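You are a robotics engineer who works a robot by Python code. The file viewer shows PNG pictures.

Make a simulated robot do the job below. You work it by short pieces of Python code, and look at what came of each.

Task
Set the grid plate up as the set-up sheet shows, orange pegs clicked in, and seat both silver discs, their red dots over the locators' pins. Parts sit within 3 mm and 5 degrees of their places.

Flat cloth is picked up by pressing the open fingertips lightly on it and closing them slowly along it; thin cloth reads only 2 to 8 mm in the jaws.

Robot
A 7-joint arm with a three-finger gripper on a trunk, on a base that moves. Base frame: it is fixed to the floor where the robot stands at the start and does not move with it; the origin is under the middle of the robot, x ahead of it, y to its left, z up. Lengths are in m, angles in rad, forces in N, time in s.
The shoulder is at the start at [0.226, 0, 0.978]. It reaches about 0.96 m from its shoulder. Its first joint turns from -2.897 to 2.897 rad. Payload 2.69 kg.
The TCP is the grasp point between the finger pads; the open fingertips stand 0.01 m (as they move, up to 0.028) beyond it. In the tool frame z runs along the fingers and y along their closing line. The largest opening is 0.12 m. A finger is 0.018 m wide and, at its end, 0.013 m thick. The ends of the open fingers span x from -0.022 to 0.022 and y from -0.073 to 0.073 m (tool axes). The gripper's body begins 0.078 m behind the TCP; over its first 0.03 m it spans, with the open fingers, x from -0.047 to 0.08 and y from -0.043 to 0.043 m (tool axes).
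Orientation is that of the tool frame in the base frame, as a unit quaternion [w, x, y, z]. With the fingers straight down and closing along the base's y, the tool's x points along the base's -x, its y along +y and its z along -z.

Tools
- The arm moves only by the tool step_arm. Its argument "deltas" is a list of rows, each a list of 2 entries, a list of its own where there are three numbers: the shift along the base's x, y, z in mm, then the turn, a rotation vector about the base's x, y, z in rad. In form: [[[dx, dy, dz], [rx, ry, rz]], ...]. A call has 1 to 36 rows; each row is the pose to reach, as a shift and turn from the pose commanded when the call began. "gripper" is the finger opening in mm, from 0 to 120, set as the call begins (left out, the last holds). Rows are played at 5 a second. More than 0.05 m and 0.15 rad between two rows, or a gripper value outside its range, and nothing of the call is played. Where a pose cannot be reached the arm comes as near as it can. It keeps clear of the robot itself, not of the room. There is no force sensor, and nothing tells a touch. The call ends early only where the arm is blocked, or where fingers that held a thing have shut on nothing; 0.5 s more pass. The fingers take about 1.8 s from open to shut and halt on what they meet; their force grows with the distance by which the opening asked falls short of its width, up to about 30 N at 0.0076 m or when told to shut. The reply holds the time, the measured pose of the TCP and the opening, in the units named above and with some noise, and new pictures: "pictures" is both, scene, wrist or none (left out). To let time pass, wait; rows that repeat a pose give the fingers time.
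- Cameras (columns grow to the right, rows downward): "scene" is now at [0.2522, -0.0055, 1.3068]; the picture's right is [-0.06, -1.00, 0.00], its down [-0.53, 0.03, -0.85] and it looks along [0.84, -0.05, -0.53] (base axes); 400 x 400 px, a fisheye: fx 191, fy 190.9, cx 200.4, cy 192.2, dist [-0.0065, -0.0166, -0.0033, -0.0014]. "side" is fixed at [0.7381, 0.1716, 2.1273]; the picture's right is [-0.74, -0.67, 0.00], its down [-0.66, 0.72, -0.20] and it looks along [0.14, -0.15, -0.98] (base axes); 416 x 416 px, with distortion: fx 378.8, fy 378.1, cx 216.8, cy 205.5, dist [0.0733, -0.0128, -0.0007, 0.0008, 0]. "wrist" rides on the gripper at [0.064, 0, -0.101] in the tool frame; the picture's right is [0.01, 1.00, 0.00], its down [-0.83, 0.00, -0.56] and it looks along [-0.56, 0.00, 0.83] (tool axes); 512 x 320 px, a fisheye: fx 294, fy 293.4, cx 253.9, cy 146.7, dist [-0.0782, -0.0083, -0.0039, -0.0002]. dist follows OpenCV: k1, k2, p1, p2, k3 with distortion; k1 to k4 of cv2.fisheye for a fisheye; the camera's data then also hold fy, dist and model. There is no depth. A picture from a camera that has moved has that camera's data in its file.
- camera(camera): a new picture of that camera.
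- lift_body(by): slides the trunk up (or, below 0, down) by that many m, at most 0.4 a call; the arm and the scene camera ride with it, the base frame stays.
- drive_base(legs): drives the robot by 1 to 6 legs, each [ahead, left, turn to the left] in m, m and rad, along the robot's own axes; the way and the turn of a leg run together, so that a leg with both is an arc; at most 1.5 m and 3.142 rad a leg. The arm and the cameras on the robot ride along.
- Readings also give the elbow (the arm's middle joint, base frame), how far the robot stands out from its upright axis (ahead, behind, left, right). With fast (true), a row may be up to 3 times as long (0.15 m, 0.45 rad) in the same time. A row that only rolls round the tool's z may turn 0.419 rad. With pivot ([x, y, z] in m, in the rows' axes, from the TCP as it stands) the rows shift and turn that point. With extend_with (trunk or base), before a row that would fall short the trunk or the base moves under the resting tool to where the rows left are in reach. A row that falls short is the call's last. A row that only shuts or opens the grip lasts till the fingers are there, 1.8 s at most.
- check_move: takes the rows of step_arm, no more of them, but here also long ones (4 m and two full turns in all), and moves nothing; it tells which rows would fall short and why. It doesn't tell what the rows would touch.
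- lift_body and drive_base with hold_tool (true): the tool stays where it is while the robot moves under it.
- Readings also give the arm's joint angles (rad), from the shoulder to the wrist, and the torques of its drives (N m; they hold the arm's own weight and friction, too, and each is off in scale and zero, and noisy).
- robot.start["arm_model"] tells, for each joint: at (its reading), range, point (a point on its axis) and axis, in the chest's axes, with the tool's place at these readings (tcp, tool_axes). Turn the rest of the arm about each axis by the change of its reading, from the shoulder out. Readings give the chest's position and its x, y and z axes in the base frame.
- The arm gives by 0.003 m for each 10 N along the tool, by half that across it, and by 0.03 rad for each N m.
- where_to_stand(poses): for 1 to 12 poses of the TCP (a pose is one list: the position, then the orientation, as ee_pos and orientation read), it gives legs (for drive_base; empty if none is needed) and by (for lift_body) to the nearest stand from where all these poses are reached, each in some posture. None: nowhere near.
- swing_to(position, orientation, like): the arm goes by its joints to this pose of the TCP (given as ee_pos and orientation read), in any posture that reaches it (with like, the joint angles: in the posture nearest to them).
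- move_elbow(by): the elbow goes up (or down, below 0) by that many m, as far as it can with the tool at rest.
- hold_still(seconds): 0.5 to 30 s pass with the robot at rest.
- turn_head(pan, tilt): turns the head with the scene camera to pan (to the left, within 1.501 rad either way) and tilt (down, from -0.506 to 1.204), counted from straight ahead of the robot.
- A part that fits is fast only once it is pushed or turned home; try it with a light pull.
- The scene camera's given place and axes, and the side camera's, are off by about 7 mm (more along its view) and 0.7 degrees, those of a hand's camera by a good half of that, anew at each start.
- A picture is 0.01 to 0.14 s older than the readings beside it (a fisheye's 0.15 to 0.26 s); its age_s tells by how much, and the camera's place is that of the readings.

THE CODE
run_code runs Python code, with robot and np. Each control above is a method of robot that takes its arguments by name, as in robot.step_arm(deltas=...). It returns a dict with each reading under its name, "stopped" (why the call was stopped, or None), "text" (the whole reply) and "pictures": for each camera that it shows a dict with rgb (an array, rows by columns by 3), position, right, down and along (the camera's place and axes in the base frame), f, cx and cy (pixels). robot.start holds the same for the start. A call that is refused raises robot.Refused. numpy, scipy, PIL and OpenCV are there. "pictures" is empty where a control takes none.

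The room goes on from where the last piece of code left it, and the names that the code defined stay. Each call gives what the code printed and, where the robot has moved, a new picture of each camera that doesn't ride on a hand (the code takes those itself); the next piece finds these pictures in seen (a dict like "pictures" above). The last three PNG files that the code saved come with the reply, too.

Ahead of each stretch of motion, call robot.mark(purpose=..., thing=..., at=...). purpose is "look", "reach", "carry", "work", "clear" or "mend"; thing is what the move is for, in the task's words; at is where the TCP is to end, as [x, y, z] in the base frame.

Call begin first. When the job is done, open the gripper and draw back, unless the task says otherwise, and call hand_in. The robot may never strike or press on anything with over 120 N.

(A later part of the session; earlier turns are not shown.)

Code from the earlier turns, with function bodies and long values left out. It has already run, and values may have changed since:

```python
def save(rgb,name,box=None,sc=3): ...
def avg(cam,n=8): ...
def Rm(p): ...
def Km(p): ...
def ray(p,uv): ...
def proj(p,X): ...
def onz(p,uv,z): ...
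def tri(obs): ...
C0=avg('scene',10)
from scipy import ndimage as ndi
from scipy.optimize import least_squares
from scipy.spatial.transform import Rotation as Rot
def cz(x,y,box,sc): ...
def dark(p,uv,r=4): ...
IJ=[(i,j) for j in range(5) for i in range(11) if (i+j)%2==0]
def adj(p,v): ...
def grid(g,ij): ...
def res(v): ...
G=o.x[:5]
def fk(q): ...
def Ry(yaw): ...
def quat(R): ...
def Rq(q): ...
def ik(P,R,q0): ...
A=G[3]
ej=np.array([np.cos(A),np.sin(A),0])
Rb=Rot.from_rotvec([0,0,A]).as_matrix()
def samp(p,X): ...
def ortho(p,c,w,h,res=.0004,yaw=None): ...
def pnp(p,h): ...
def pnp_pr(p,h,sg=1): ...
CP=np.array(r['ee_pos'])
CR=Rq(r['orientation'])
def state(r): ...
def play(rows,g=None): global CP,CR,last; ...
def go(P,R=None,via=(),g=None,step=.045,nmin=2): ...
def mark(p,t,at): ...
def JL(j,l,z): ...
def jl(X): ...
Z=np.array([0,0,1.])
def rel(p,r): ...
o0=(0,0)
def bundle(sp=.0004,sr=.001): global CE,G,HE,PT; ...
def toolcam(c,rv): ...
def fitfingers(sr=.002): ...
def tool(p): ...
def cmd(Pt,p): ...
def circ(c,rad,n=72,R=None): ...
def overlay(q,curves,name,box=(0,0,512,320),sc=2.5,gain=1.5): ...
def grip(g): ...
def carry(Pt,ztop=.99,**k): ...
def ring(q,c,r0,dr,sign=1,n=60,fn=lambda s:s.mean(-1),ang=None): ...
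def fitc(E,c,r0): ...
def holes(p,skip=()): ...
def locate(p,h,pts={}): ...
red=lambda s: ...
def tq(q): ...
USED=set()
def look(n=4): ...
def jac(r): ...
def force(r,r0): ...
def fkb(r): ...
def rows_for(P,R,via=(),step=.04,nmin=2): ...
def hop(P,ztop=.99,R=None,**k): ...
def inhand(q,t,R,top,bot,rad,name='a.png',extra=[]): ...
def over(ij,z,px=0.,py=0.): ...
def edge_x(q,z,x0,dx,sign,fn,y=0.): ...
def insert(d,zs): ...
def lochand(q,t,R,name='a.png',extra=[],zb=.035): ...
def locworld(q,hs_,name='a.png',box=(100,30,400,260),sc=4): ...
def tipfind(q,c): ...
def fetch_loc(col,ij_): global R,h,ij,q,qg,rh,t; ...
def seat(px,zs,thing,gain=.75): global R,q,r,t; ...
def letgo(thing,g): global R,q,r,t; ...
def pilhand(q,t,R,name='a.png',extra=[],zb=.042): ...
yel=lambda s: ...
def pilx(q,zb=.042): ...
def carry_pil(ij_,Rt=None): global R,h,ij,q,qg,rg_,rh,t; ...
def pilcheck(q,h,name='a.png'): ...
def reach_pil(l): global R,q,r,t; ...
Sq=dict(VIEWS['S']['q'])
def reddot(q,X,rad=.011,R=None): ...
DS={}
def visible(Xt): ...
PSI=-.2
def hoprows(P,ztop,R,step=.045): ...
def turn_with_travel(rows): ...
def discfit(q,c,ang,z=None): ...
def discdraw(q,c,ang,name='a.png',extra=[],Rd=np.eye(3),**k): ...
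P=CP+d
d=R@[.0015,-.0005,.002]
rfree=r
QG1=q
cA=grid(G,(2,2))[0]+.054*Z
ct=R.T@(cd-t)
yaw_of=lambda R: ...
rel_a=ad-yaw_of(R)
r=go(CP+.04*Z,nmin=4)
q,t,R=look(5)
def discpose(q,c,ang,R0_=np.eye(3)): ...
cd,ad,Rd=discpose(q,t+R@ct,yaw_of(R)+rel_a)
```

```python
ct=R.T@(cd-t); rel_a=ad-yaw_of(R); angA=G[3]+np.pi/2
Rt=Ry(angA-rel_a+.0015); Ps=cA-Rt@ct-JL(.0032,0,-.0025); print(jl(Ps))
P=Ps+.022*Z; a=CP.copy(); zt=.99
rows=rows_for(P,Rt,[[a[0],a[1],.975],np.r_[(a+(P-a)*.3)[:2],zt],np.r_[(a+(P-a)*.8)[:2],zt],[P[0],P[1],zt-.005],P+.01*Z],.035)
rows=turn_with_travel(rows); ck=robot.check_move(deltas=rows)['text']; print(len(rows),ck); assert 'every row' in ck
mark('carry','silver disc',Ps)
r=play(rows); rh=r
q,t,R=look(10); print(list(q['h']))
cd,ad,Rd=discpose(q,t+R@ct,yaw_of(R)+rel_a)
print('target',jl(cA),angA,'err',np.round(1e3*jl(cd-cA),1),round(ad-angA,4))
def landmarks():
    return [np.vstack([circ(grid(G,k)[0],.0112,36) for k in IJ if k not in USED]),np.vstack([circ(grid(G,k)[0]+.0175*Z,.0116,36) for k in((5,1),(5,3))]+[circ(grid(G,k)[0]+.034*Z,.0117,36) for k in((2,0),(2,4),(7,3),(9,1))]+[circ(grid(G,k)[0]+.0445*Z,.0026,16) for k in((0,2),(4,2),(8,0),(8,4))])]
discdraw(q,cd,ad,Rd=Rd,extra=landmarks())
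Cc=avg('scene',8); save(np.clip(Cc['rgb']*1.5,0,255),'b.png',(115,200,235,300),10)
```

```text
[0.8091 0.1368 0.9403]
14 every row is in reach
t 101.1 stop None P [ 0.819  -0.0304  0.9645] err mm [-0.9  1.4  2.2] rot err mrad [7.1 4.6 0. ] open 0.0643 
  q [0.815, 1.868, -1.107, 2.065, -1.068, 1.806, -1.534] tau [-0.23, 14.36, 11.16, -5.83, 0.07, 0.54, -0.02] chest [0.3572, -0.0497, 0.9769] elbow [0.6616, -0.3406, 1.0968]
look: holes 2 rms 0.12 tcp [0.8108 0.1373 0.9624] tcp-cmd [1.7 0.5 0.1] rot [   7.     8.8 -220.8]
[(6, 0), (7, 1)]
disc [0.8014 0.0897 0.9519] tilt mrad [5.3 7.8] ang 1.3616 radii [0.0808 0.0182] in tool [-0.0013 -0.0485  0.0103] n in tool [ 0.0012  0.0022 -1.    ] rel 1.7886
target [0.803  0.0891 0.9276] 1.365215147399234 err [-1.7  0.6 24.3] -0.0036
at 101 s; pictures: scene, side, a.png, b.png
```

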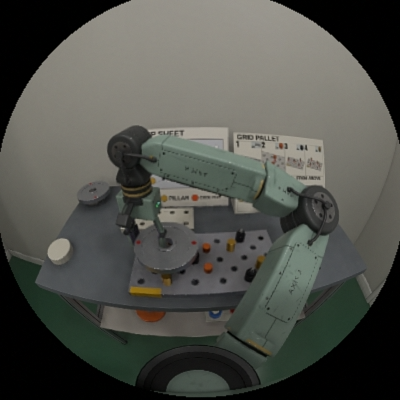

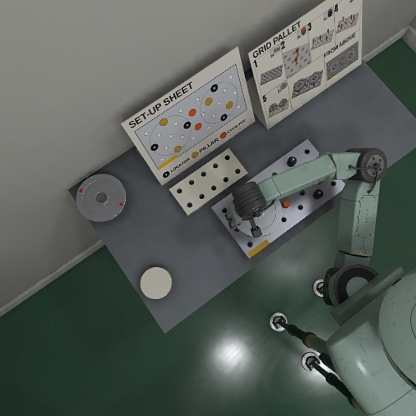

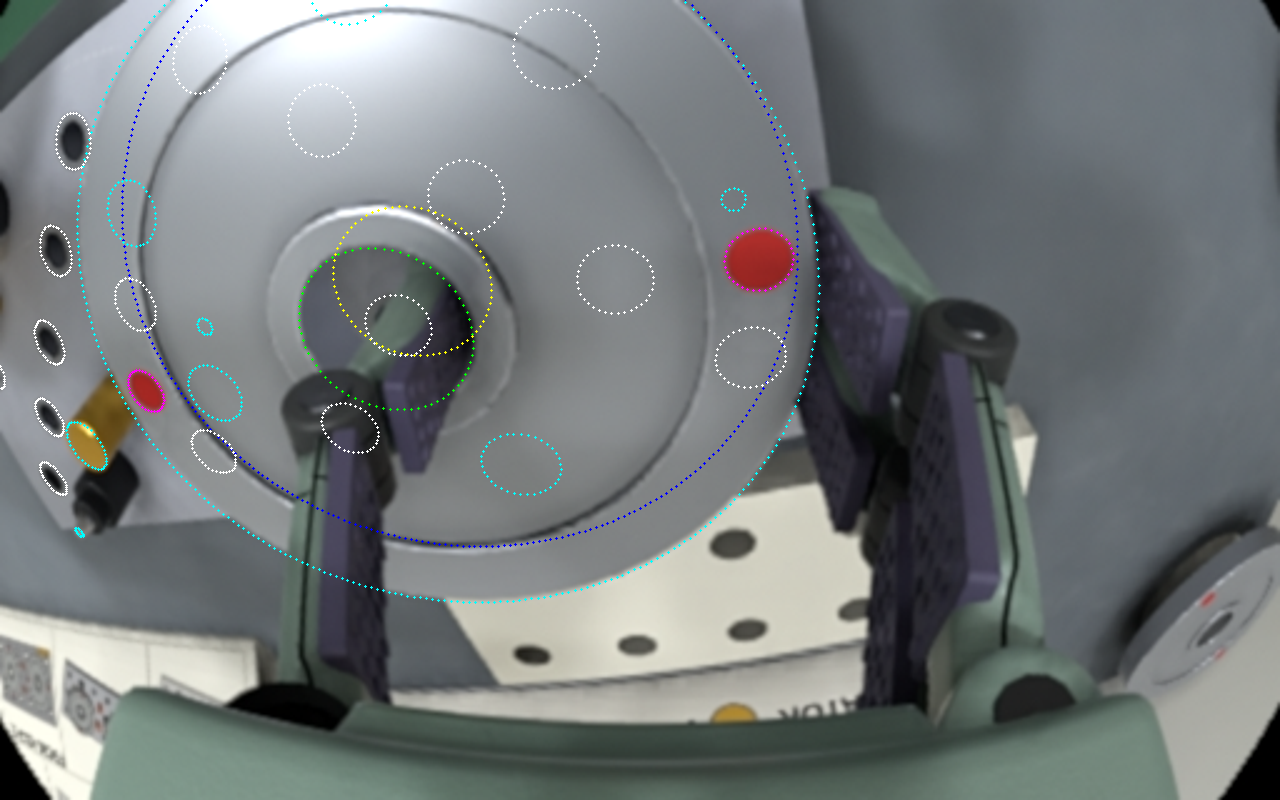

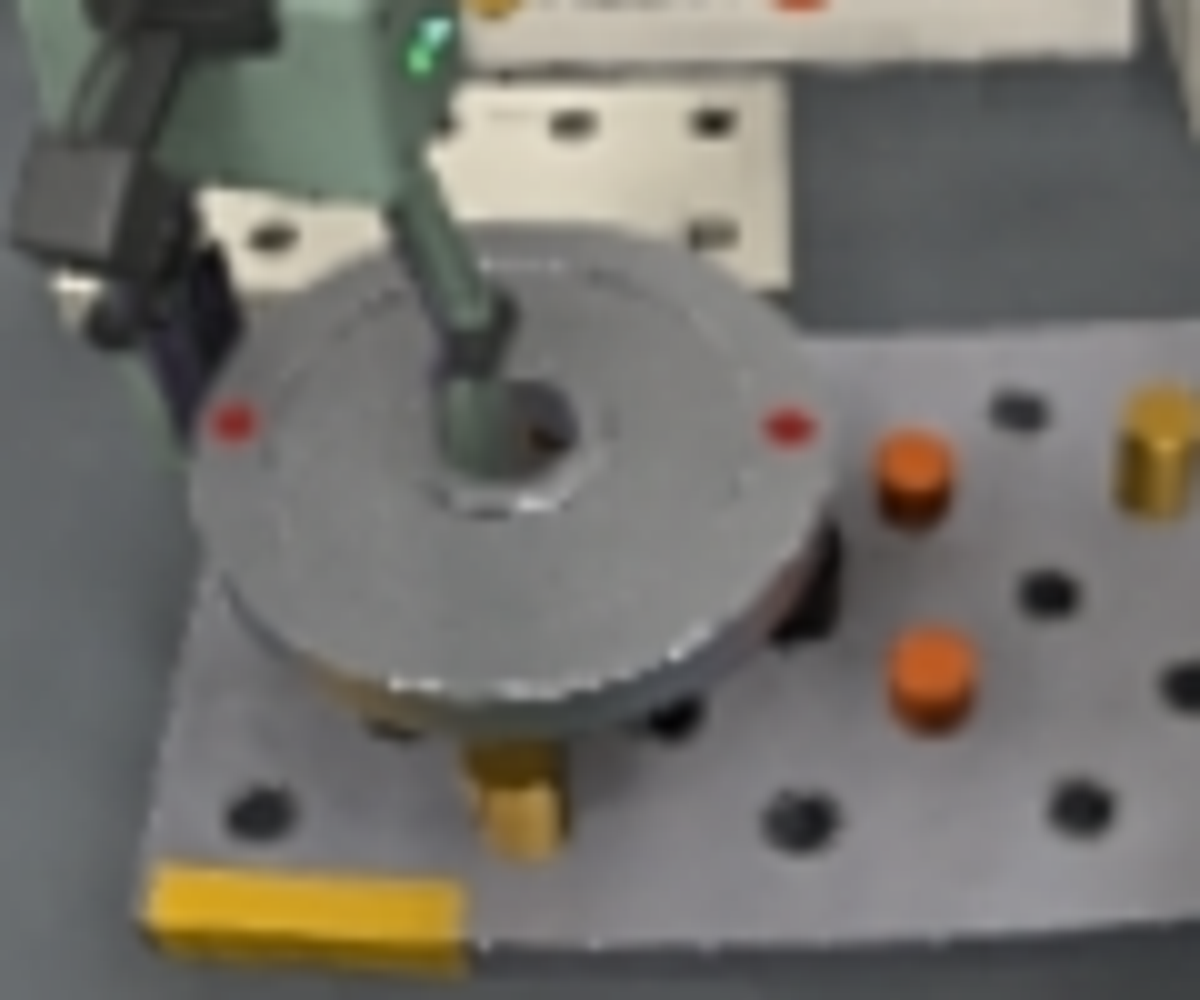

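```python
Sn=avg('side',12); Sq2=dict(Sq); Sq2['rgb']=Sn['rgb']
def darkc(q,X,rad=.013):
    X=np.array(X,float); u=np.arange(-rad-.003,rad+.003,.0004); U,V=np.meshgrid(u,u); rr=np.hypot(U,V).ravel(); D=np.c_[U.ravel(),V.ravel(),0*rr]
    for _ in range(4):
        g=samp(q,X+D).mean(1); o=(rr>rad)&(rr<rad+.003); co=np.linalg.lstsq(np.c_[D[o,:2],np.ones(o.sum())],g[o],rcond=None)[0]; g=g/(np.c_[D[:,:2],np.ones(len(g))]@co)
        lo=np.percentile(g[rr<.005],70); w=np.clip((lo+.75*(1-lo)-g)/(.5*(1-lo)),0,1)*(rr<rad); X=X+(w[:,None]*D).sum(0)/w.sum()
    return X
RK={}
for row,j in enumerate((.9575,1.0175)):
    for col in range(5):
        RK[row,col]=darkc(Sq2,JL(j,.244-.0505*col,G[2])); print(row,col,jl(RK[row,col]))
print('plate holes in side',[np.round(1e3*jl(darkc(Sq2,grid(G,k)[0])-grid(G,k)[0]),1)[:2] for k in((0,0),(0,4),(6,4),(10,4),(6,0))])
def locate2(p,X,U,sp=.0015):
    o=least_squares(lambda v:np.r_[(proj(adj(p,HE+v),X)-U).ravel()/.3,v[:3]/sp,v[3:]/.0015],np.zeros(6),x_scale=.01)
    print('resid',np.round(o.fun[:-6]*.3,1),np.round(o.x*1e3,1)); return adj(p,HE+o.x)
def refine(q,hk,rk):
    X=[];U=[]
    for k in hk:
        c=grid(G,k)[0]-.0003*Z; E,s=ring(q,c,.008,.003); ci,ri,ni=fitc(E,c,.008); X.append(c);U.append(proj(q,ci)[0])
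    for k in rk:
        c=RK[k]; c1=darkc(q,c); E,s=ring(q,c1,.009,.003); ci,ri,ni=fitc(E,c1,.009); X.append(c);U.append(proj(q,ci)[0])
    q2=locate2(q['raw'],np.array(X),np.array(U)); q2['raw']=q['raw']; return q2
q2=refine(q,[(6,0),(7,1),(8,2),(9,3),(10,4)],[(0,2),(1,2),(1,3),(1,4)]); t,R=tq(q2)
cd,ad,Rd=discpose(q2,t+R@ct,yaw_of(R)+rel_a); print('err',np.round(1e3*jl(cd-cA),1),round(ad-angA,4),'tcp-cmd',np.round(1e3*jl(t-CP),1))
def scene_fix(C,hk,rk):
    qc=adj(C,CE['C']+[0,.0013,-.0009,-.0058,.0015,-.0026]); X=np.array([grid(G,k)[0] for k in hk]+[RK[k] for k in rk])
    for _ in range(2):
        U=np.array([proj(qc,darkc(qc,x,.015))[0] for x in X])
        o=least_squares(lambda v:np.r_[(proj(adj(C,v),X)-U).ravel()/.15,v/np.array([.004,.004,.007,.007,.007,.007])],np.zeros(6),x_scale=.01,loss='soft_l1'); qc=adj(C,o.x)
    print('scene',np.round(o.x*1e3,1),np.round(o.fun[:-6]*.15,2)); return qc
qc=scene_fix(Cc,[(0,0),(4,0),(6,0),(6,2),(6,4),(7,1)],[(1,3),(1,4),(0,4)])
for k in((0,2),(4,2)):
    x=grid(G,k)[0]; x[2]=cd[2]; d=reddot(qc,x,.012)[0]; dw=reddot(q2,x)[0]; print(k,np.round(1e3*jl(d-x),1),'tri',np.round(1e3*jl(tri([(qc,proj(qc,d)[0]),(q2,proj(q2,dw)[0])])[0]-x),1))
```

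```text
0 0 [0.9586 0.2437 0.8736]
0 1 [0.9584 0.1934 0.8736]
0 2 [0.9585 0.1433 0.8736]
0 3 [0.9583 0.0924 0.8736]
0 4 [0.9581 0.0419 0.8736]
1 0 [1.0189 0.2436 0.8736]
1 1 [1.0192 0.1932 0.8736]
1 2 [1.0192 0.1427 0.8736]
1 3 [1.019  0.0922 0.8736]
1 4 [1.0188 0.0416 0.8736]
plate holes in side [array([ 0.1, -0.4]), array([-0.1, -0.1]), array([ 2.3, -0.8]), array([-0.3,  0.3]), array([0.1, 0.1])]
resid [-0.   0.   0.  -0.   0.  -0.1 -0.1 -0.   0.3 -0.2  0.1  0.  -0.1  0.1
 -0.   0.1 -0.1 -0. ] [ 1.1 -0.3  1.  -0.1  1.1  1.6]
disc [0.8015 0.0898 0.9521] tilt mrad [6.  7.2] ang 1.3607 radii [0.0808 0.0182] in tool [-0.0013 -0.0485  0.0103] n in tool [ 0.0012  0.0022 -1.    ] rel 1.7887
err [-1.5  0.7 24.5] -0.0045 tcp-cmd [1.9 0.6 0.4]
scene [ -1.3  -0.4  -2.4 -16.4   5.9  -6.6] [-0.22  0.07  0.19  0.02 -0.15 -0.08 -0.1  -0.02  0.02 -0.08  0.05 -0.02
  0.08  0.03 -0.02 -0.03  0.11  0.12]
(0, 2) [-0.3  0.   0. ] tri [-0.6  0.4 -0.2]
(4, 2) [-2.2  0.1  0. ] tri [-1.4  0.1 -1. ]
at 101 s; pictures: none, as the robot has not moved
```

```python
def lower(d,rv,zs):
    return play([[[float(1e3*d[0]),float(1e3*d[1]),float(z)],[float(a) for a in rv]] for z in zs])
d=JL(.0013,-.0005,0)
mark('carry','silver disc',CP+d-.024*Z)
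r=lower(d,[-.005,-.006,.005],[-5,-10,-14,-17.5,-21,-24,-25])
print(force(r,rh))
q,t,R=look(8)
q2=refine(q,[],[(0,2),(1,2),(1,3),(1,4)]); t,R=tq(q2)
cd,ad,Rd=discpose(q2,t+R@ct,yaw_of(R)+rel_a); print('err',np.round(1e3*jl(cd-cA),1),round(ad-angA,4))
discdraw(q2,cd,ad,Rd=Rd,extra=landmarks())
Cc=avg('scene',8); save(np.clip(Cc['rgb']*1.5,0,255),'b.png',(115,200,235,300),10)
```

```text
t 102.7 stop None P [ 0.8208 -0.0331  0.9416] err mm [-0.3 -0.6  4.3] rot err mrad [-1.3  5.3 -5.4] open 0.0643 
  q [0.819, 1.843, -1.148, 2.103, -1.117, 1.778, -1.525] tau [-0.21, 12.73, 7.51, -2.71, 0.39, 0.64, 0.01] chest [0.3569, -0.0498, 0.9772] elbow [0.6604, -0.3424, 1.0929]
[ 3.6  0.1 11.4]
look: holes 2 rms 0.13 tcp [0.8131 0.1368 0.9394] tcp-cmd [2.8 0.5 2.2] rot [  -2.8   -1.3 -221. ]
resid [ 0.1  0.  -0.2 -0.1  0.  -0.1  0.1 -0. ] [ 1.2 -1.6  1.6  0.7  0.2 -0. ]
disc [0.8034 0.0889 0.929 ] tilt mrad [-5.7  1.1] ang 1.3616 radii [0.0808 0.0182] in tool [-0.0014 -0.0485  0.0103] n in tool [-3.0e-04  2.1e-03 -1.0e+00] rel 1.7888
err [ 0.4 -0.2  1.4] -0.0036
at 103 s; pictures: scene, side, a.png, b.png
```

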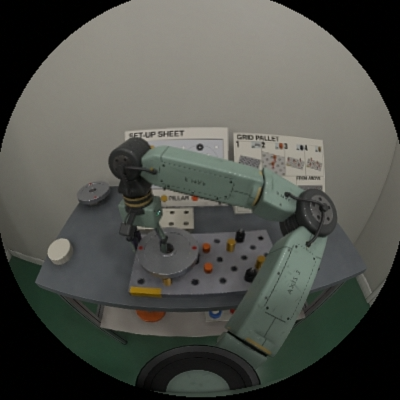

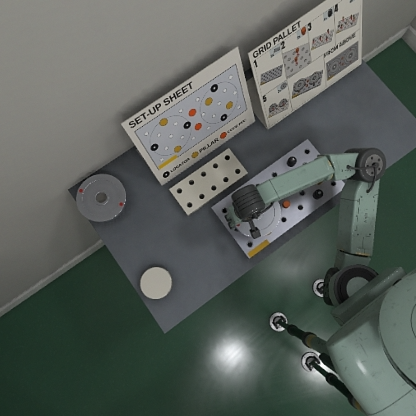

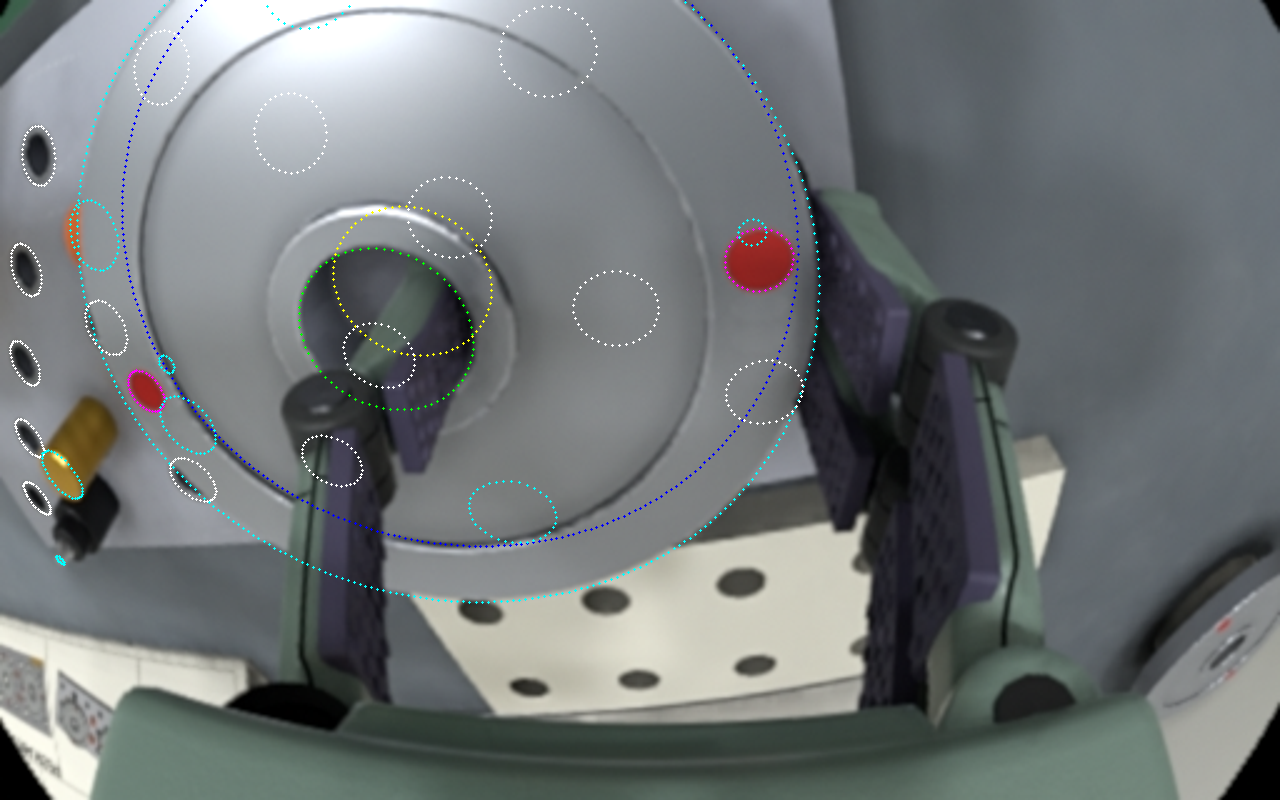

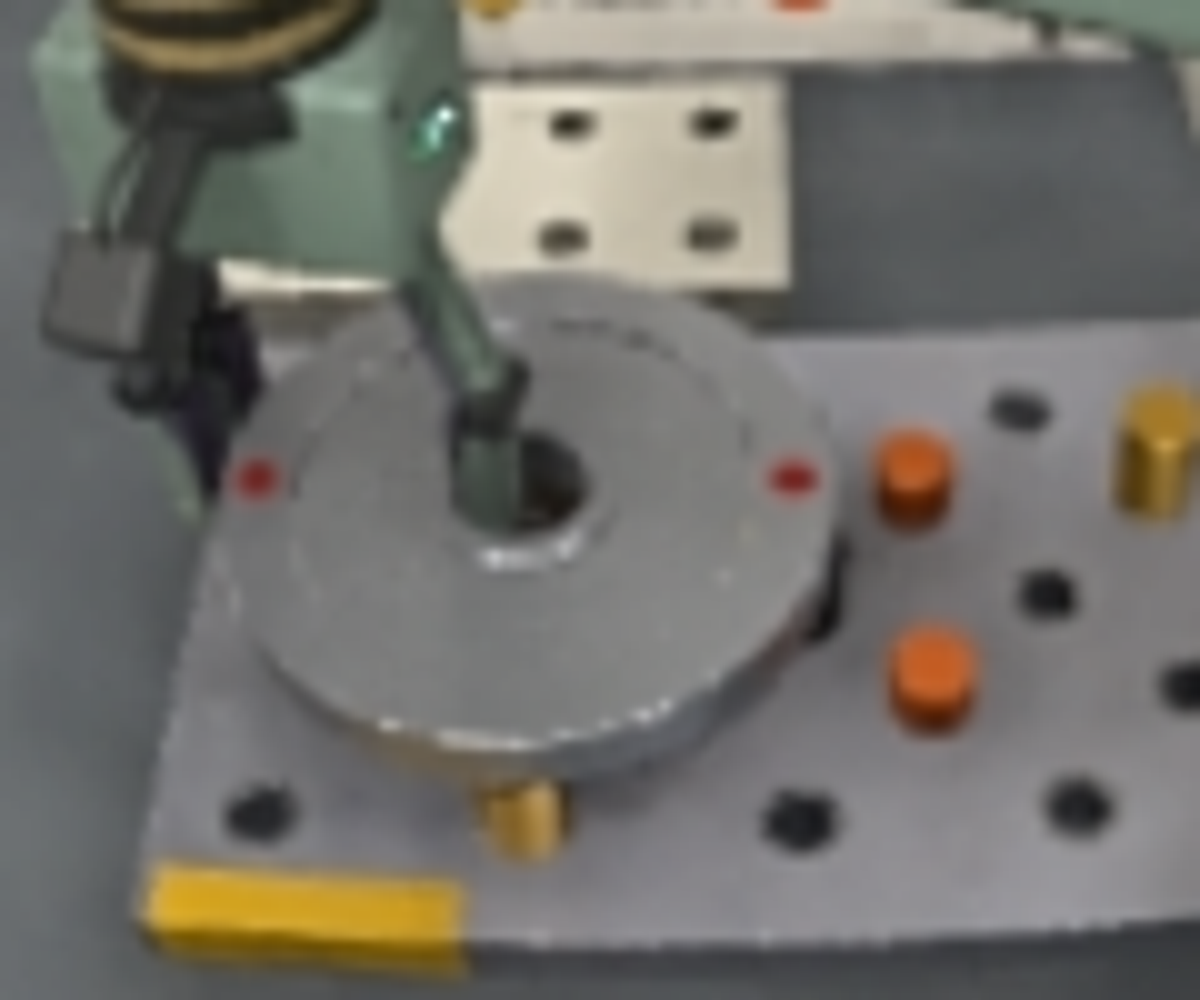

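```python
mark('clear','silver disc',CP+.05*Z)
r=grip(80)
q,t,R=look(8)
q2=refine(q,[(6,0),(7,1),(8,2),(10,4)],[(0,2),(0,3),(1,2),(1,3),(1,4)]); t,R=tq(q2)
cd,ad,Rd=discpose(q2,cA,angA); print('err',np.round(1e3*jl(cd-cA),1),round(ad-angA,4))
discdraw(q2,cd,ad,Rd=Rd)
# plan the stand for the far disc
c,ang=DS['far']; cB=grid(G,(8,2))[0]+.054*Z; angB=G[3]
print('base',jl(np.array([*r['robot x, y, heading'][:2],0])),r['robot x, y, heading'])
for bj,bl in((.31,.2),(.31,.26),(.31,.32)):
  for psi in(-.7,):
    ch=JL(bj+.127,bl,.978); q0=np.array(r['joint angles']); print(bj,bl,psi)
    for nm,P,yaw in(('hover',c+.0482*Ry(ang+psi)[:,1]+.08*Z,ang+psi),('grasp',c+.0482*Ry(ang+psi)[:,1]+.01*Z,ang+psi),('mid',JL(.98,.2,1.0),-.6),('B',cB+.0482*Ry(angB+psi)[:,1]+.06*Z,angB+psi)):
        q0,e=ik(Rb.T@(P-ch),Rb.T@Ry(yaw),q0); print('  ',nm,jl(P),np.round(q0,2),round(e,4))
```

```text
t 104.2 stop None P [ 0.8211 -0.0324  0.9372] err mm [-0.   0.1 -0.1] rot err mrad [0.6 4.9 2.9] open 0.0794 
  q [0.817, 1.838, -1.155, 2.107, -1.124, 1.775, -1.534] tau [0.08, 12.19, 8.66, -3.98, -0.03, 0.15, -0.03] chest [0.3568, -0.0496, 0.977] elbow [0.6629, -0.3444, 1.0856]
look: holes 2 rms 0.09 tcp [0.8123 0.1367 0.9353] tcp-cmd [ 1.9  0.4 -2. ] rot [  -4.3   -0.5 -212. ]
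resid [ 0.1 -0.1  0.  -0.1  0.   0.1  0.1 -0.1  0.2 -0.  -0.  -0.  -0.2  0.1
 -0.1  0.  -0.1  0.1] [ 0.3 -2.2  0.2 -0.1  0.2  1.7]
disc [0.8036 0.0887 0.9288] tilt mrad [-2.   1.5] ang 1.3628 radii [0.0807 0.0182] in tool [-0.0016 -0.0486  0.0067] n in tool [-0.0033 -0.0012 -1.    ] rel 1.7816
err [ 0.5 -0.5  1.2] -0.0024
base [0.2306 0.0247 0.    ] [0.2308, -0.023, -0.2]
0.31 0.2 -0.7
   hover [1.1488 0.5146 0.983 ] [-0.37  1.91 -1.56  0.2  -1.51  1.9  -2.47] 0.0043
   grasp [1.1488 0.5146 0.913 ] [-0.17  1.81 -1.53  0.6  -1.47  1.79 -2.27] 0.0
   mid [0.98 0.2  1.  ] [ 0.91  1.81 -1.08  1.76 -1.21  1.99 -1.76] 0.0
   B [ 0.8342 -0.0861  0.9876] [ 1.71  1.75 -1.03  1.89 -1.2   2.01 -2.13] 0.0
0.31 0.26 -0.7
   hover [1.1488 0.5146 0.983 ] [-0.05  1.91 -1.47  0.65 -1.44  1.89 -2.32] 0.0
   grasp [1.1488 0.5146 0.913 ] [ 0.05  1.81 -1.48  0.86 -1.44  1.79 -2.22] 0.0
   mid [0.98 0.2  1.  ] [ 1.03  1.8  -1.08  1.75 -1.23  2.   -1.89] 0.0
   B [ 0.8342 -0.0861  0.9876] [ 1.73  1.76 -1.08  1.74 -1.28  2.01 -2.32] 0.0
0.31 0.32 -0.7
   hover [1.1488 0.5146 0.983 ] [ 0.14  1.9  -1.44  0.85 -1.4   1.89 -2.3 ] 0.0
   grasp [1.1488 0.5146 0.913 ] [ 0.21  1.81 -1.46  1.01 -1.43  1.79 -2.23] 0.0
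   mid [0.98 0.2  1.  ] [ 1.13  1.79 -1.08  1.71 -1.25  2.01 -2.05] 0.0
   B [ 0.8342 -0.0861  0.9876] [ 1.73  1.77 -1.13  1.57 -1.35  2.01 -2.51] 0.0
at 104 s; pictures: scene, side, a.png
```

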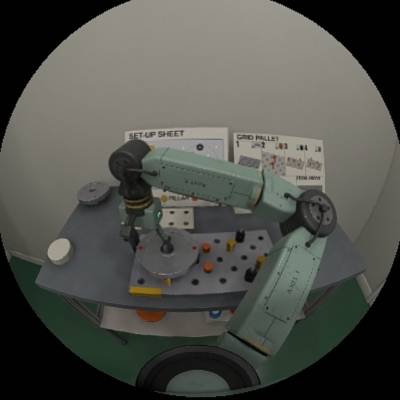

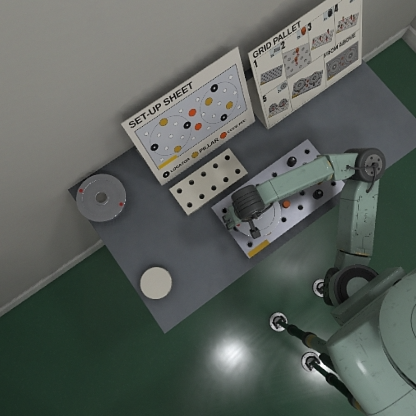

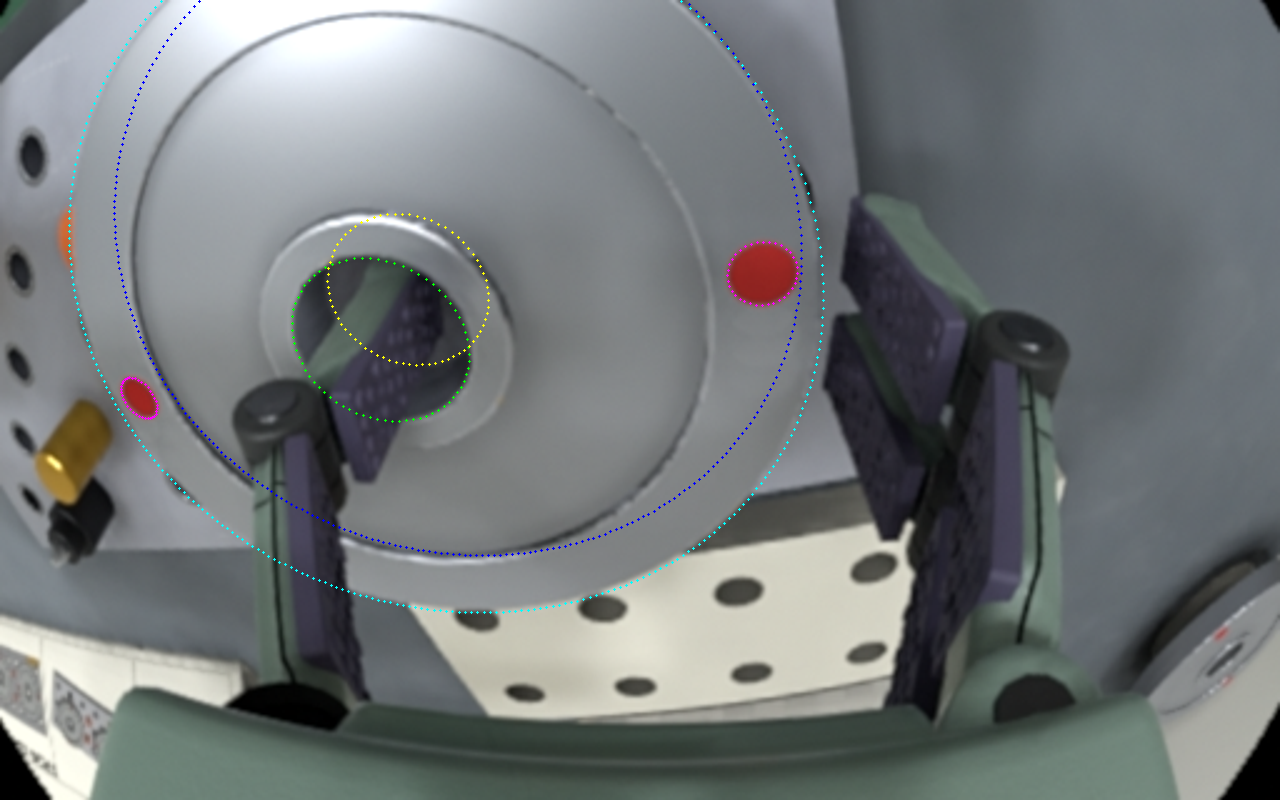

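```python
print('floor thing',onz(C0,[(48,322),(30,305)],0))
a=CP.copy(); P=a+JL(.07,.03,0); P[2]=1.0
mark('clear','silver disc',P)
r=go(P,via=[a+.03*Z,[a[0],a[1],1.0]])
q,t,R=look(6)
try:
    cd,ad,Rd=discpose(q,cA,angA)
except Exception as e: print(e)
rb=r
mark('reach','silver disc',CP+JL(.075,.27,0))
r=robot.drive_base(legs=[[.075,.27,0]]); print(r['text'])
b0=np.array(rb['robot x, y, heading']); b1_=np.array(r['robot x, y, heading']); Rz=Rot.from_rotvec([0,0,b1_[2]-b0[2]]).as_matrix()
CP=Rz@(CP-[b0[0],b0[1],0])+[b1_[0],b1_[1],0]; CR=Rz@CR; state(r)
Wd=avg('wrist',6); save(Wd['rgb'],'a.png',None,2.5)
```

```text
floor thing [[4.68042438e-01 1.18867117e+00 0.00000000e+00]
 [5.44789486e-01 1.48173389e+00 2.22044605e-16]]
t 105.7 stop None P [ 0.8971 -0.0182  1.003 ] err mm [ 1.3 -0.7  3. ] rot err mrad [0.6 4.9 2.9] open 0.0794 
  q [0.641, 1.927, -1.171, 1.751, -1.133, 1.874, -1.677] tau [1.15, 14.04, 8.96, -3.99, -0.03, 0.02, -0.02] chest [0.3568, -0.0497, 0.977] elbow [0.6968, -0.2946, 1.1163]
look: holes 2 rms 0.11 tcp [0.8843 0.1664 0.9996] tcp-cmd [ 3.9  0.1 -0.4] rot [  -3.2    0.5 -210.3]
disc [0.8033 0.0893 0.9303] tilt mrad [-11.7 -12.9] ang 1.3632 radii [0.0802 0.0183] in tool [ 0.0632 -0.0921  0.0696] n in tool [ 0.016   0.0022 -0.9999] rel 1.7798
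time_s: 108.4
ee_pos: [1.0228, 0.2252, 1.0018]
orientation: [0.001, 0.207, 0.978, -0.002]
opening: 0.0794
joint angles: [0.641, 1.927, -1.171, 1.751, -1.134, 1.874, -1.676]
joint torques: [0.57, 14.06, 9.26, -3.1, -0.04, -0.02, -0.03]
elbow: [0.8221, -0.0508, 1.1162]
trunk travel left (down, up): [-0.555, 0.059]
robot x, y, heading: [0.3584, 0.2215, -0.204]
stands out: [0.699, 0.306, 0.306, 0.306]
chest position: [0.4805, 0.195, 0.978]
chest axes: [[0.9795, -0.2016, 0.0], [0.2016, 0.9795, 0.0002], [-0.0001, -0.0002, 1.0]]
head pan, tilt: [-0.058, 0.564]
t 108.4 stop None P [1.0228 0.2252 1.0018] err mm [-0.6  0.8  1.8] rot err mrad [0.7 4.9 6.9] open 0.0794 
  q [0.641, 1.927, -1.171, 1.751, -1.134, 1.874, -1.676] tau [0.57, 14.06, 9.26, -3.1, -0.04, -0.02, -0.03] chest [0.4805, 0.195, 0.978] elbow [0.8221, -0.0508, 1.1162]
at 108 s; pictures: scene, side, a.png
```

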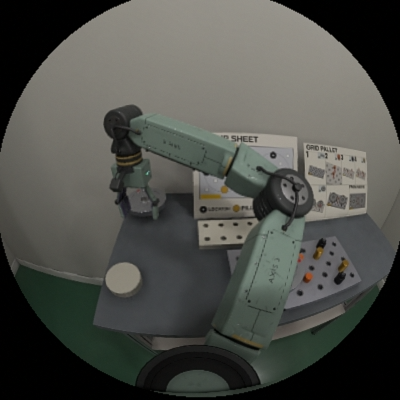

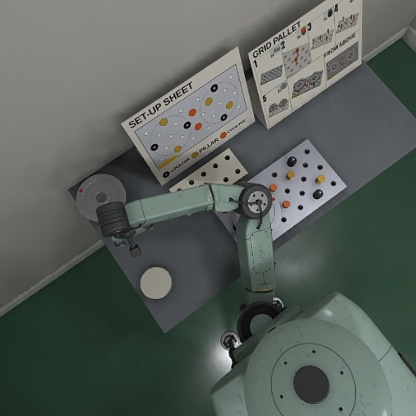

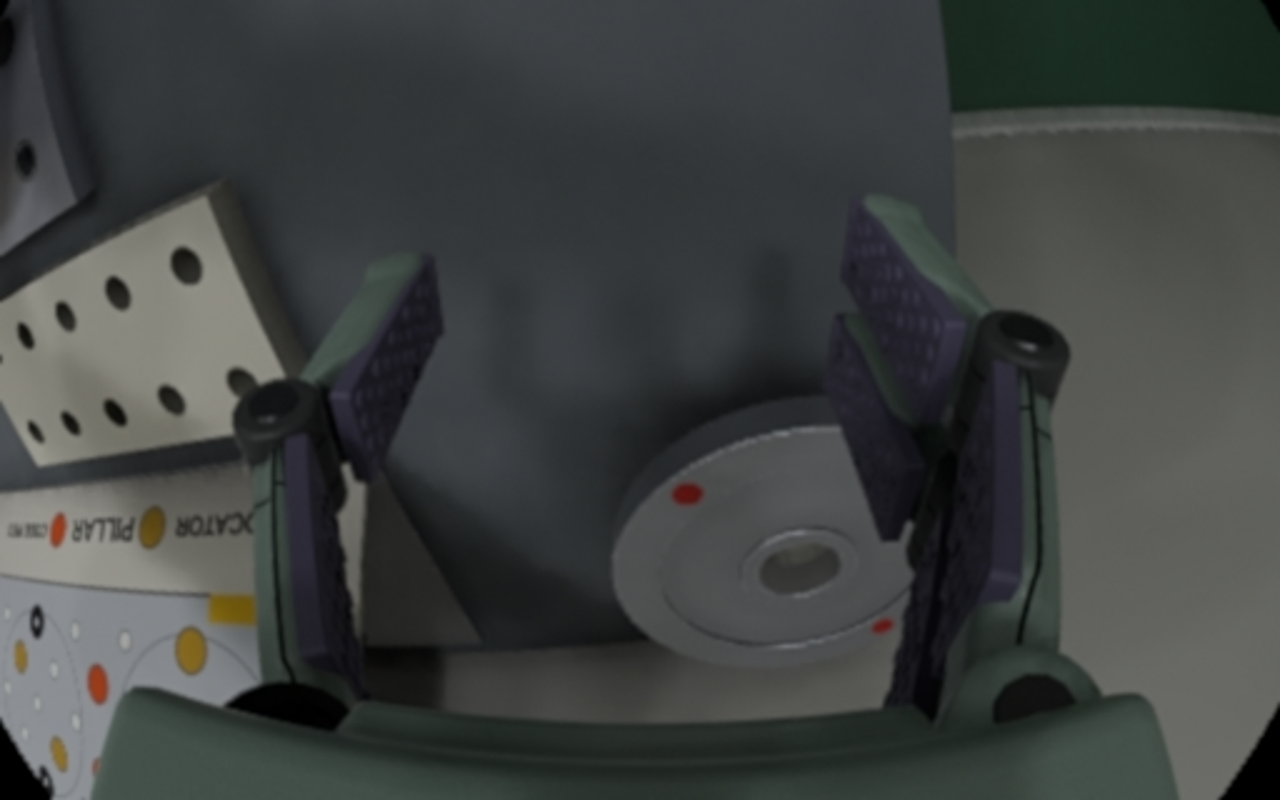

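```python
q=adj(Wd,HE); c,ang=DS['far']
print('wall',[jl(x) for x in onz(q,[cz(1000,110,o0,2.5),cz(1200,110,o0,2.5)],0)])
v=np.array([np.cos(ang),np.sin(ang),0]); ds=[reddot(q,c+s*.0707*v,.014)[0] for s in(-1,1)]; print(ds,(ds[0]+ds[1])/2-c)
print([np.round(1e3*jl(darkc(q,RK[k])-RK[k]),1) for k in((0,0),(0,1),(1,1),(1,2))])
t,R=tq(q); print('tcp-cmd',jl(t-CP),np.round(1e3*Rot.from_matrix(R@CR.T).as_rotvec(),1))
cd=ds[0]+.0707*v; ad=ang
Rg=Ry(-.41); Pg=cd+.0482*Rg[:,1]-(t-CP); Pg[2]=.914; P=Pg+.034*Z
rows=rows_for(P,Rg,[[P[0],P[1],.995],P+.015*Z],.042); ck=robot.check_move(deltas=rows)['text']; print(len(rows),ck); assert 'every row' in ck
mark('reach','silver disc',Pg)
r=play(rows); rh=r
q,t,R=look(8)
cd,ad=discfit(q,cd,ad); print(cd,ad,'in tool',np.round(R.T@(cd-t),4))
discdraw(q,cd,ad)
```

```text
wall [array([1.2344, 0.984 , 0.    ]), array([1.2361, 1.5163, 0.    ])]
[array([1.14841233, 0.18951206, 0.903     ]), array([1.27808172, 0.24511029, 0.903     ])] [-0.00261972 -0.00500168  0.        ]
[array([-0.7, -6.2,  0. ]), array([-0.5, -6.6,  0. ]), array([-0.4, -6.7,  0. ]), array([-0.4, -7. ,  0. ])]
tcp-cmd [ 0.003  -0.0003 -0.0001] [-0.9  4.9  4.4]
9 every row is in reach
t 110.5 stop None P [1.2302 0.2637 0.948 ] err mm [ 0.5  1.1 -0. ] rot err mrad [0.4 2.  7.4] open 0.0794 
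  q [0.093, 1.861, -1.471, 0.824, -1.417, 1.841, -2.175] tau [0.63, 22.26, 6.71, -1.1, 0.01, 0.0, 0.01] chest [0.4808, 0.1954, 0.978] elbow [0.9196, 0.1112, 1.0826]
look: holes 0 rms 0 tcp [1.1515 0.51   0.9481] tcp-cmd [1.6 1.1 0.1] rot [   1.1    6.  -197. ]
dot radii 0.0056 0.0057
[1.21167627 0.21974014 0.90090933] 0.40580926420441377 in tool [ 0.0008 -0.0479  0.0473]
at 110 s; pictures: scene, side, a.png
```

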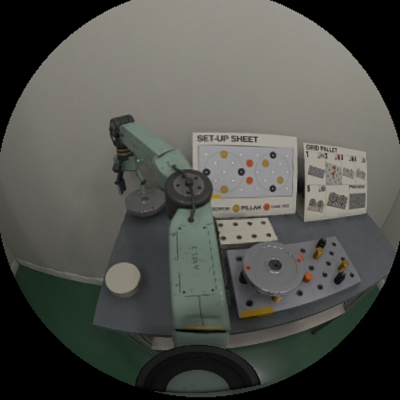

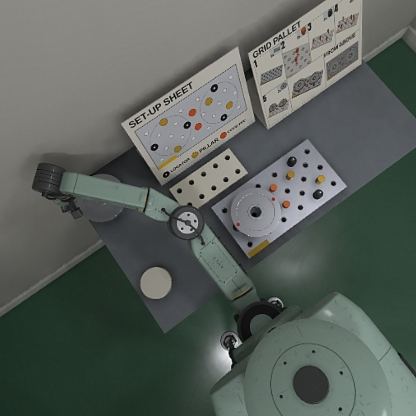

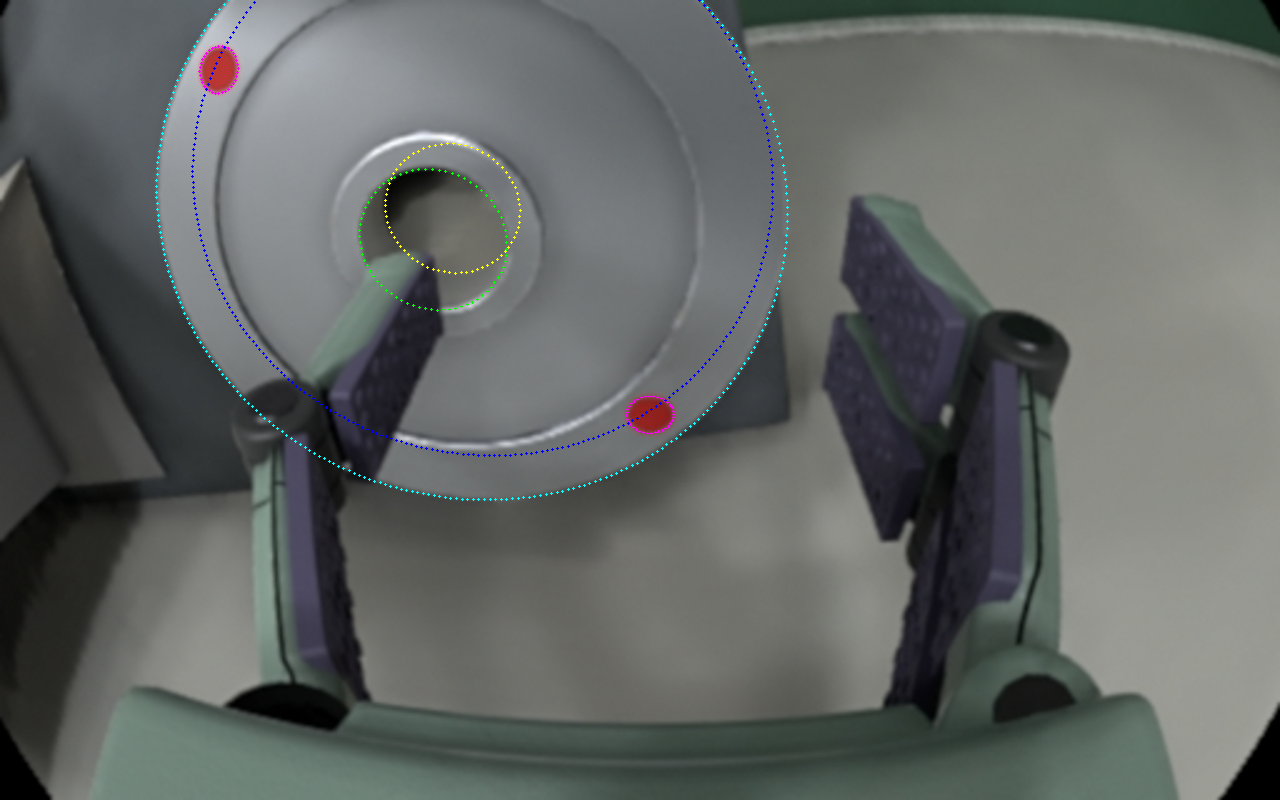

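```python
Cd=avg('scene',12); Sd=avg('side',12)
d=cd-(t+R@[0,-.0482,.0095]); d[:2]*=.6; d[2]=-.036; print(d)
P=CP+d
mark('reach','silver disc',P)
r=go(P,via=[P+.028*Z,P+.02*Z],nmin=4); rfree=r
q,t,R=look(3); cd,ad=discfit(q,cd,ad); e=R.T@(cd-t); print(cd,ad,'in tool',np.round(e,4),force(r,rh))
assert abs(e[0])<.003 and abs(e[1]+.0482)<.003 and e[2]<.016
r=grip(50)
q,t,R=look(5); cd,ad=discfit(q,cd,ad); cd,ad,Rd=discpose(q,cd,ad); print(force(r,rfree))
discdraw(q,cd,ad,Rd=Rd); ct=R.T@(cd-t); rel_a=ad-yaw_of(R)
# where the plate lies as seen from the new stand
qc2=scene_fix(Cd,[(6,0),(7,1),(6,2),(8,2),(10,4),(4,0),(0,0)],[(1,3),(1,4),(0,4),(0,3),(0,2)])
def frame_shift(C,qc): 
    Rg_=Rm(qc)@Rm(C).T; return Rg_,qc['position']
e0=np.r_[Rm(Cc).T@(qc['position']-Cc['position']),Rot.from_matrix(Rm(Cc).T@Rm(qc)).as_rotvec()]
qo=adj(Cd,e0); Xo=qo['position']+Rm(qo)@Rm(qc2).T@(cB-qc2['position']); print('B shift',jl(Xo-cB),Rot.from_matrix(Rm(qo)@Rm(qc2).T).as_rotvec())
Sq2['rgb']=Sd['rgb']
for k in((0,2),(4,2)):
    x=grid(G,k)[0]+.055*Z; print(k,np.round(1e3*jl(reddot(Sq2,x)[0]-x),1))
```

```text
[-0.0005061   0.00039918 -0.036     ]
t 111.6 stop None P [1.2285 0.2638 0.9137] err mm [-0.7  0.8  1.7] rot err mrad [0.4 2.  7.4] open 0.0794 
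  q [0.133, 1.812, -1.482, 0.913, -1.428, 1.787, -2.135] tau [0.85, 22.52, 7.82, -1.2, 0.03, 0.11, -0.04] chest [0.4807, 0.1954, 0.978] elbow [0.9212, 0.0969, 1.0658]
look: holes 0 rms 0 tcp [1.1518 0.5091 0.9125] tcp-cmd [ 2.5 -0.1  0.5] rot [   0.8    3.2 -198.7]
dot radii 0.0059 0.0059
[1.21218437 0.21792993 0.90348909] 0.40572520155142233 in tool [ 0.0003 -0.0486  0.009 ] [ 0.3  0.  -1.1]
t 112.6 stop None P [1.2282 0.2635 0.9142] err mm [-1.   0.5  2.2] rot err mrad [-2.   0.4  5.4] open 0.0638 
  q [0.133, 1.813, -1.482, 0.913, -1.428, 1.789, -2.133] tau [0.53, 21.05, 7.1, -1.36, 0.0, -0.2, -0.03] chest [0.4805, 0.1954, 0.9781] elbow [0.9225, 0.0948, 1.0675]
look: holes 0 rms 0 tcp [1.1505 0.5077 0.9131] tcp-cmd [ 1.3 -1.5  1.1] rot [  -1.     2.8 -199.2]
dot radii 0.0057 0.0057
disc [1.142  0.4598 0.9029] tilt mrad [-3.5  0.4] ang 0.4238 radii [0.0809 0.0182] in tool [-0.0011 -0.0485  0.0103] n in tool [ 0.0034  0.0016 -1.    ] rel 0.8292
[-1.5 -0.6  2.7]
scene [ -3.3   1.7  -0.7 -13.9   4.6  -8.7] [ 0.04 -0.02 -0.09 -0.15  0.02 -0.06  0.    0.   -0.05  0.02  0.05 -0.03
 -0.29  0.12  0.12  0.02  0.09  0.01 -0.02  0.02  0.08  0.06 -0.09 -0.02]
B shift [-0.002  -0.0021  0.0012] [ 0.00164134  0.00259829 -0.00215885]
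(0, 2) [ 0.6 -1.1  0. ]
(4, 2) [ 0.2 -1.1  0. ]
at 113 s; pictures: scene, side, a.png
```

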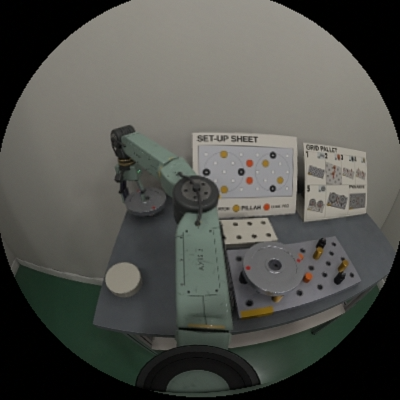

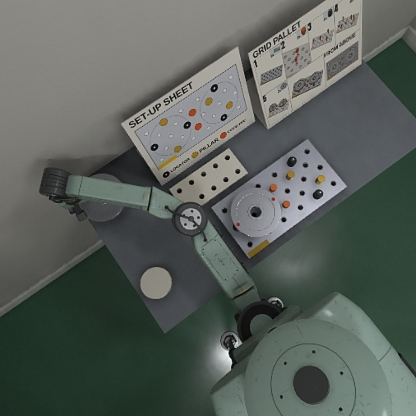

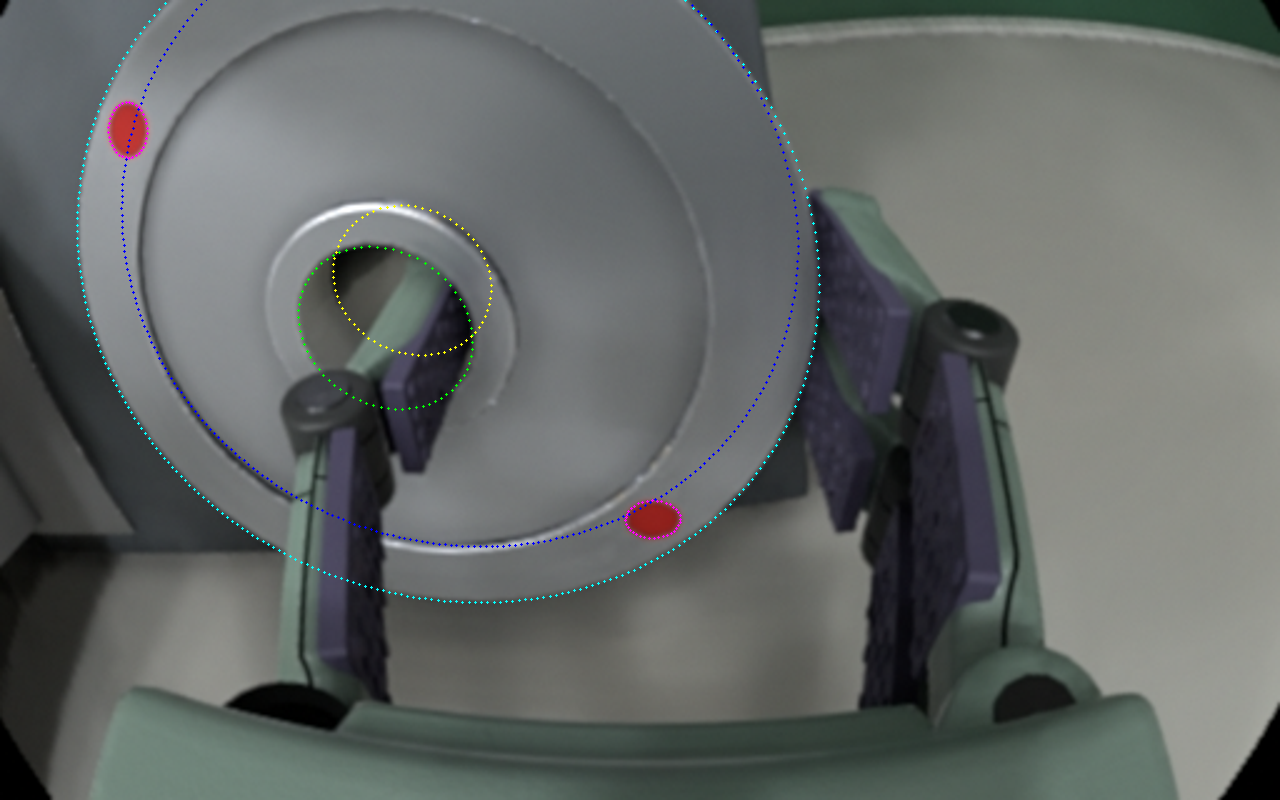

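```python
cB=grid(G,(8,2))[0]+.055*Z
Rt=Ry(angB-rel_a-.004); Ps=cB-Rt@ct-JL(.0035,-.0005,-.002); print(jl(Ps))
P=Ps+.022*Z; a=CP.copy()
rows=rows_for(P,Rt,[a+.02*Z,a+.05*Z-.005*ej,JL(1.08,.49,.995),JL(.94,.37,1.0),JL(.855,.0,1.0),[P[0],P[1],.997],P+.012*Z],.04)
rows=turn_with_travel(rows); ck=robot.check_move(deltas=rows)['text']; print(len(rows),ck); assert 'every row' in ck
cl=[]
for d_,rv in rows:
    X=jl(CP+np.array(d_)/1e3+Rot.from_rotvec(rv).as_matrix()@CR@ct); face=1.077+(X[2]-.02-.858)*.47
    cl.append(np.hypot(max(face-X[0],0),max(X[1]-.285,0))-.081)
print('sheet clearance',min(cl)); assert min(cl)>.04
mark('carry','silver disc',Ps)
r=play(rows); rh=r
Wb=avg('wrist',10); q=adj(Wb,HE); q['raw']=Wb; t,R=tq(q)
cd,ad,Rd=discpose(q,t+R@ct,yaw_of(R)+rel_a)
print('err',np.round(1e3*jl(cd-cB),1),round(ad-angB,4))
def lm2(): 
    L=landmarks(); return [np.vstack([L[0]]+[circ(x,.009,30) for x in RK.values()]),np.vstack([L[1],circ(cA+.001*Z,.081,200),circ(grid(G,(4,2))[0]+.055*Z,.006,30)])]
discdraw(q,cd,ad,Rd=Rd,extra=lm2())
Ce=avg('scene',10); save(np.clip(Ce['rgb']*1.5,0,255),'b.png',(255,205,375,305),10)
Se=avg('side',10); save(Se['rgb'],'c.png',(240,125,360,225),10)
```

```text
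[ 0.8348 -0.089   0.9409]
23 every row is in reach
sheet clearance 0.07892284272423371
t 117.5 stop None P [ 0.7986 -0.257   0.9627] err mm [-0.3  1.1 -0.2] rot err mrad [ 9.4 -7.7 10.5] open 0.0638 
  q [1.792, 1.854, -1.246, 1.679, -1.234, 1.845, -2.33] tau [0.47, 18.98, 12.68, -3.98, -0.18, 0.49, -0.07] chest [0.481, 0.1951, 0.978] elbow [0.4699, -0.1513, 1.09]
disc [ 0.8008 -0.125   0.9513] tilt mrad [12.9 -5.1] ang -0.2029 radii [0.0809 0.0184] in tool [-0.0011 -0.0487  0.0104] n in tool [-0.0026 -0.0031 -1.    ] rel 0.8308
err [-2.4 -2.  22.8] 0.0027
at 118 s; pictures: scene, side, a.png, b.png, c.png
```

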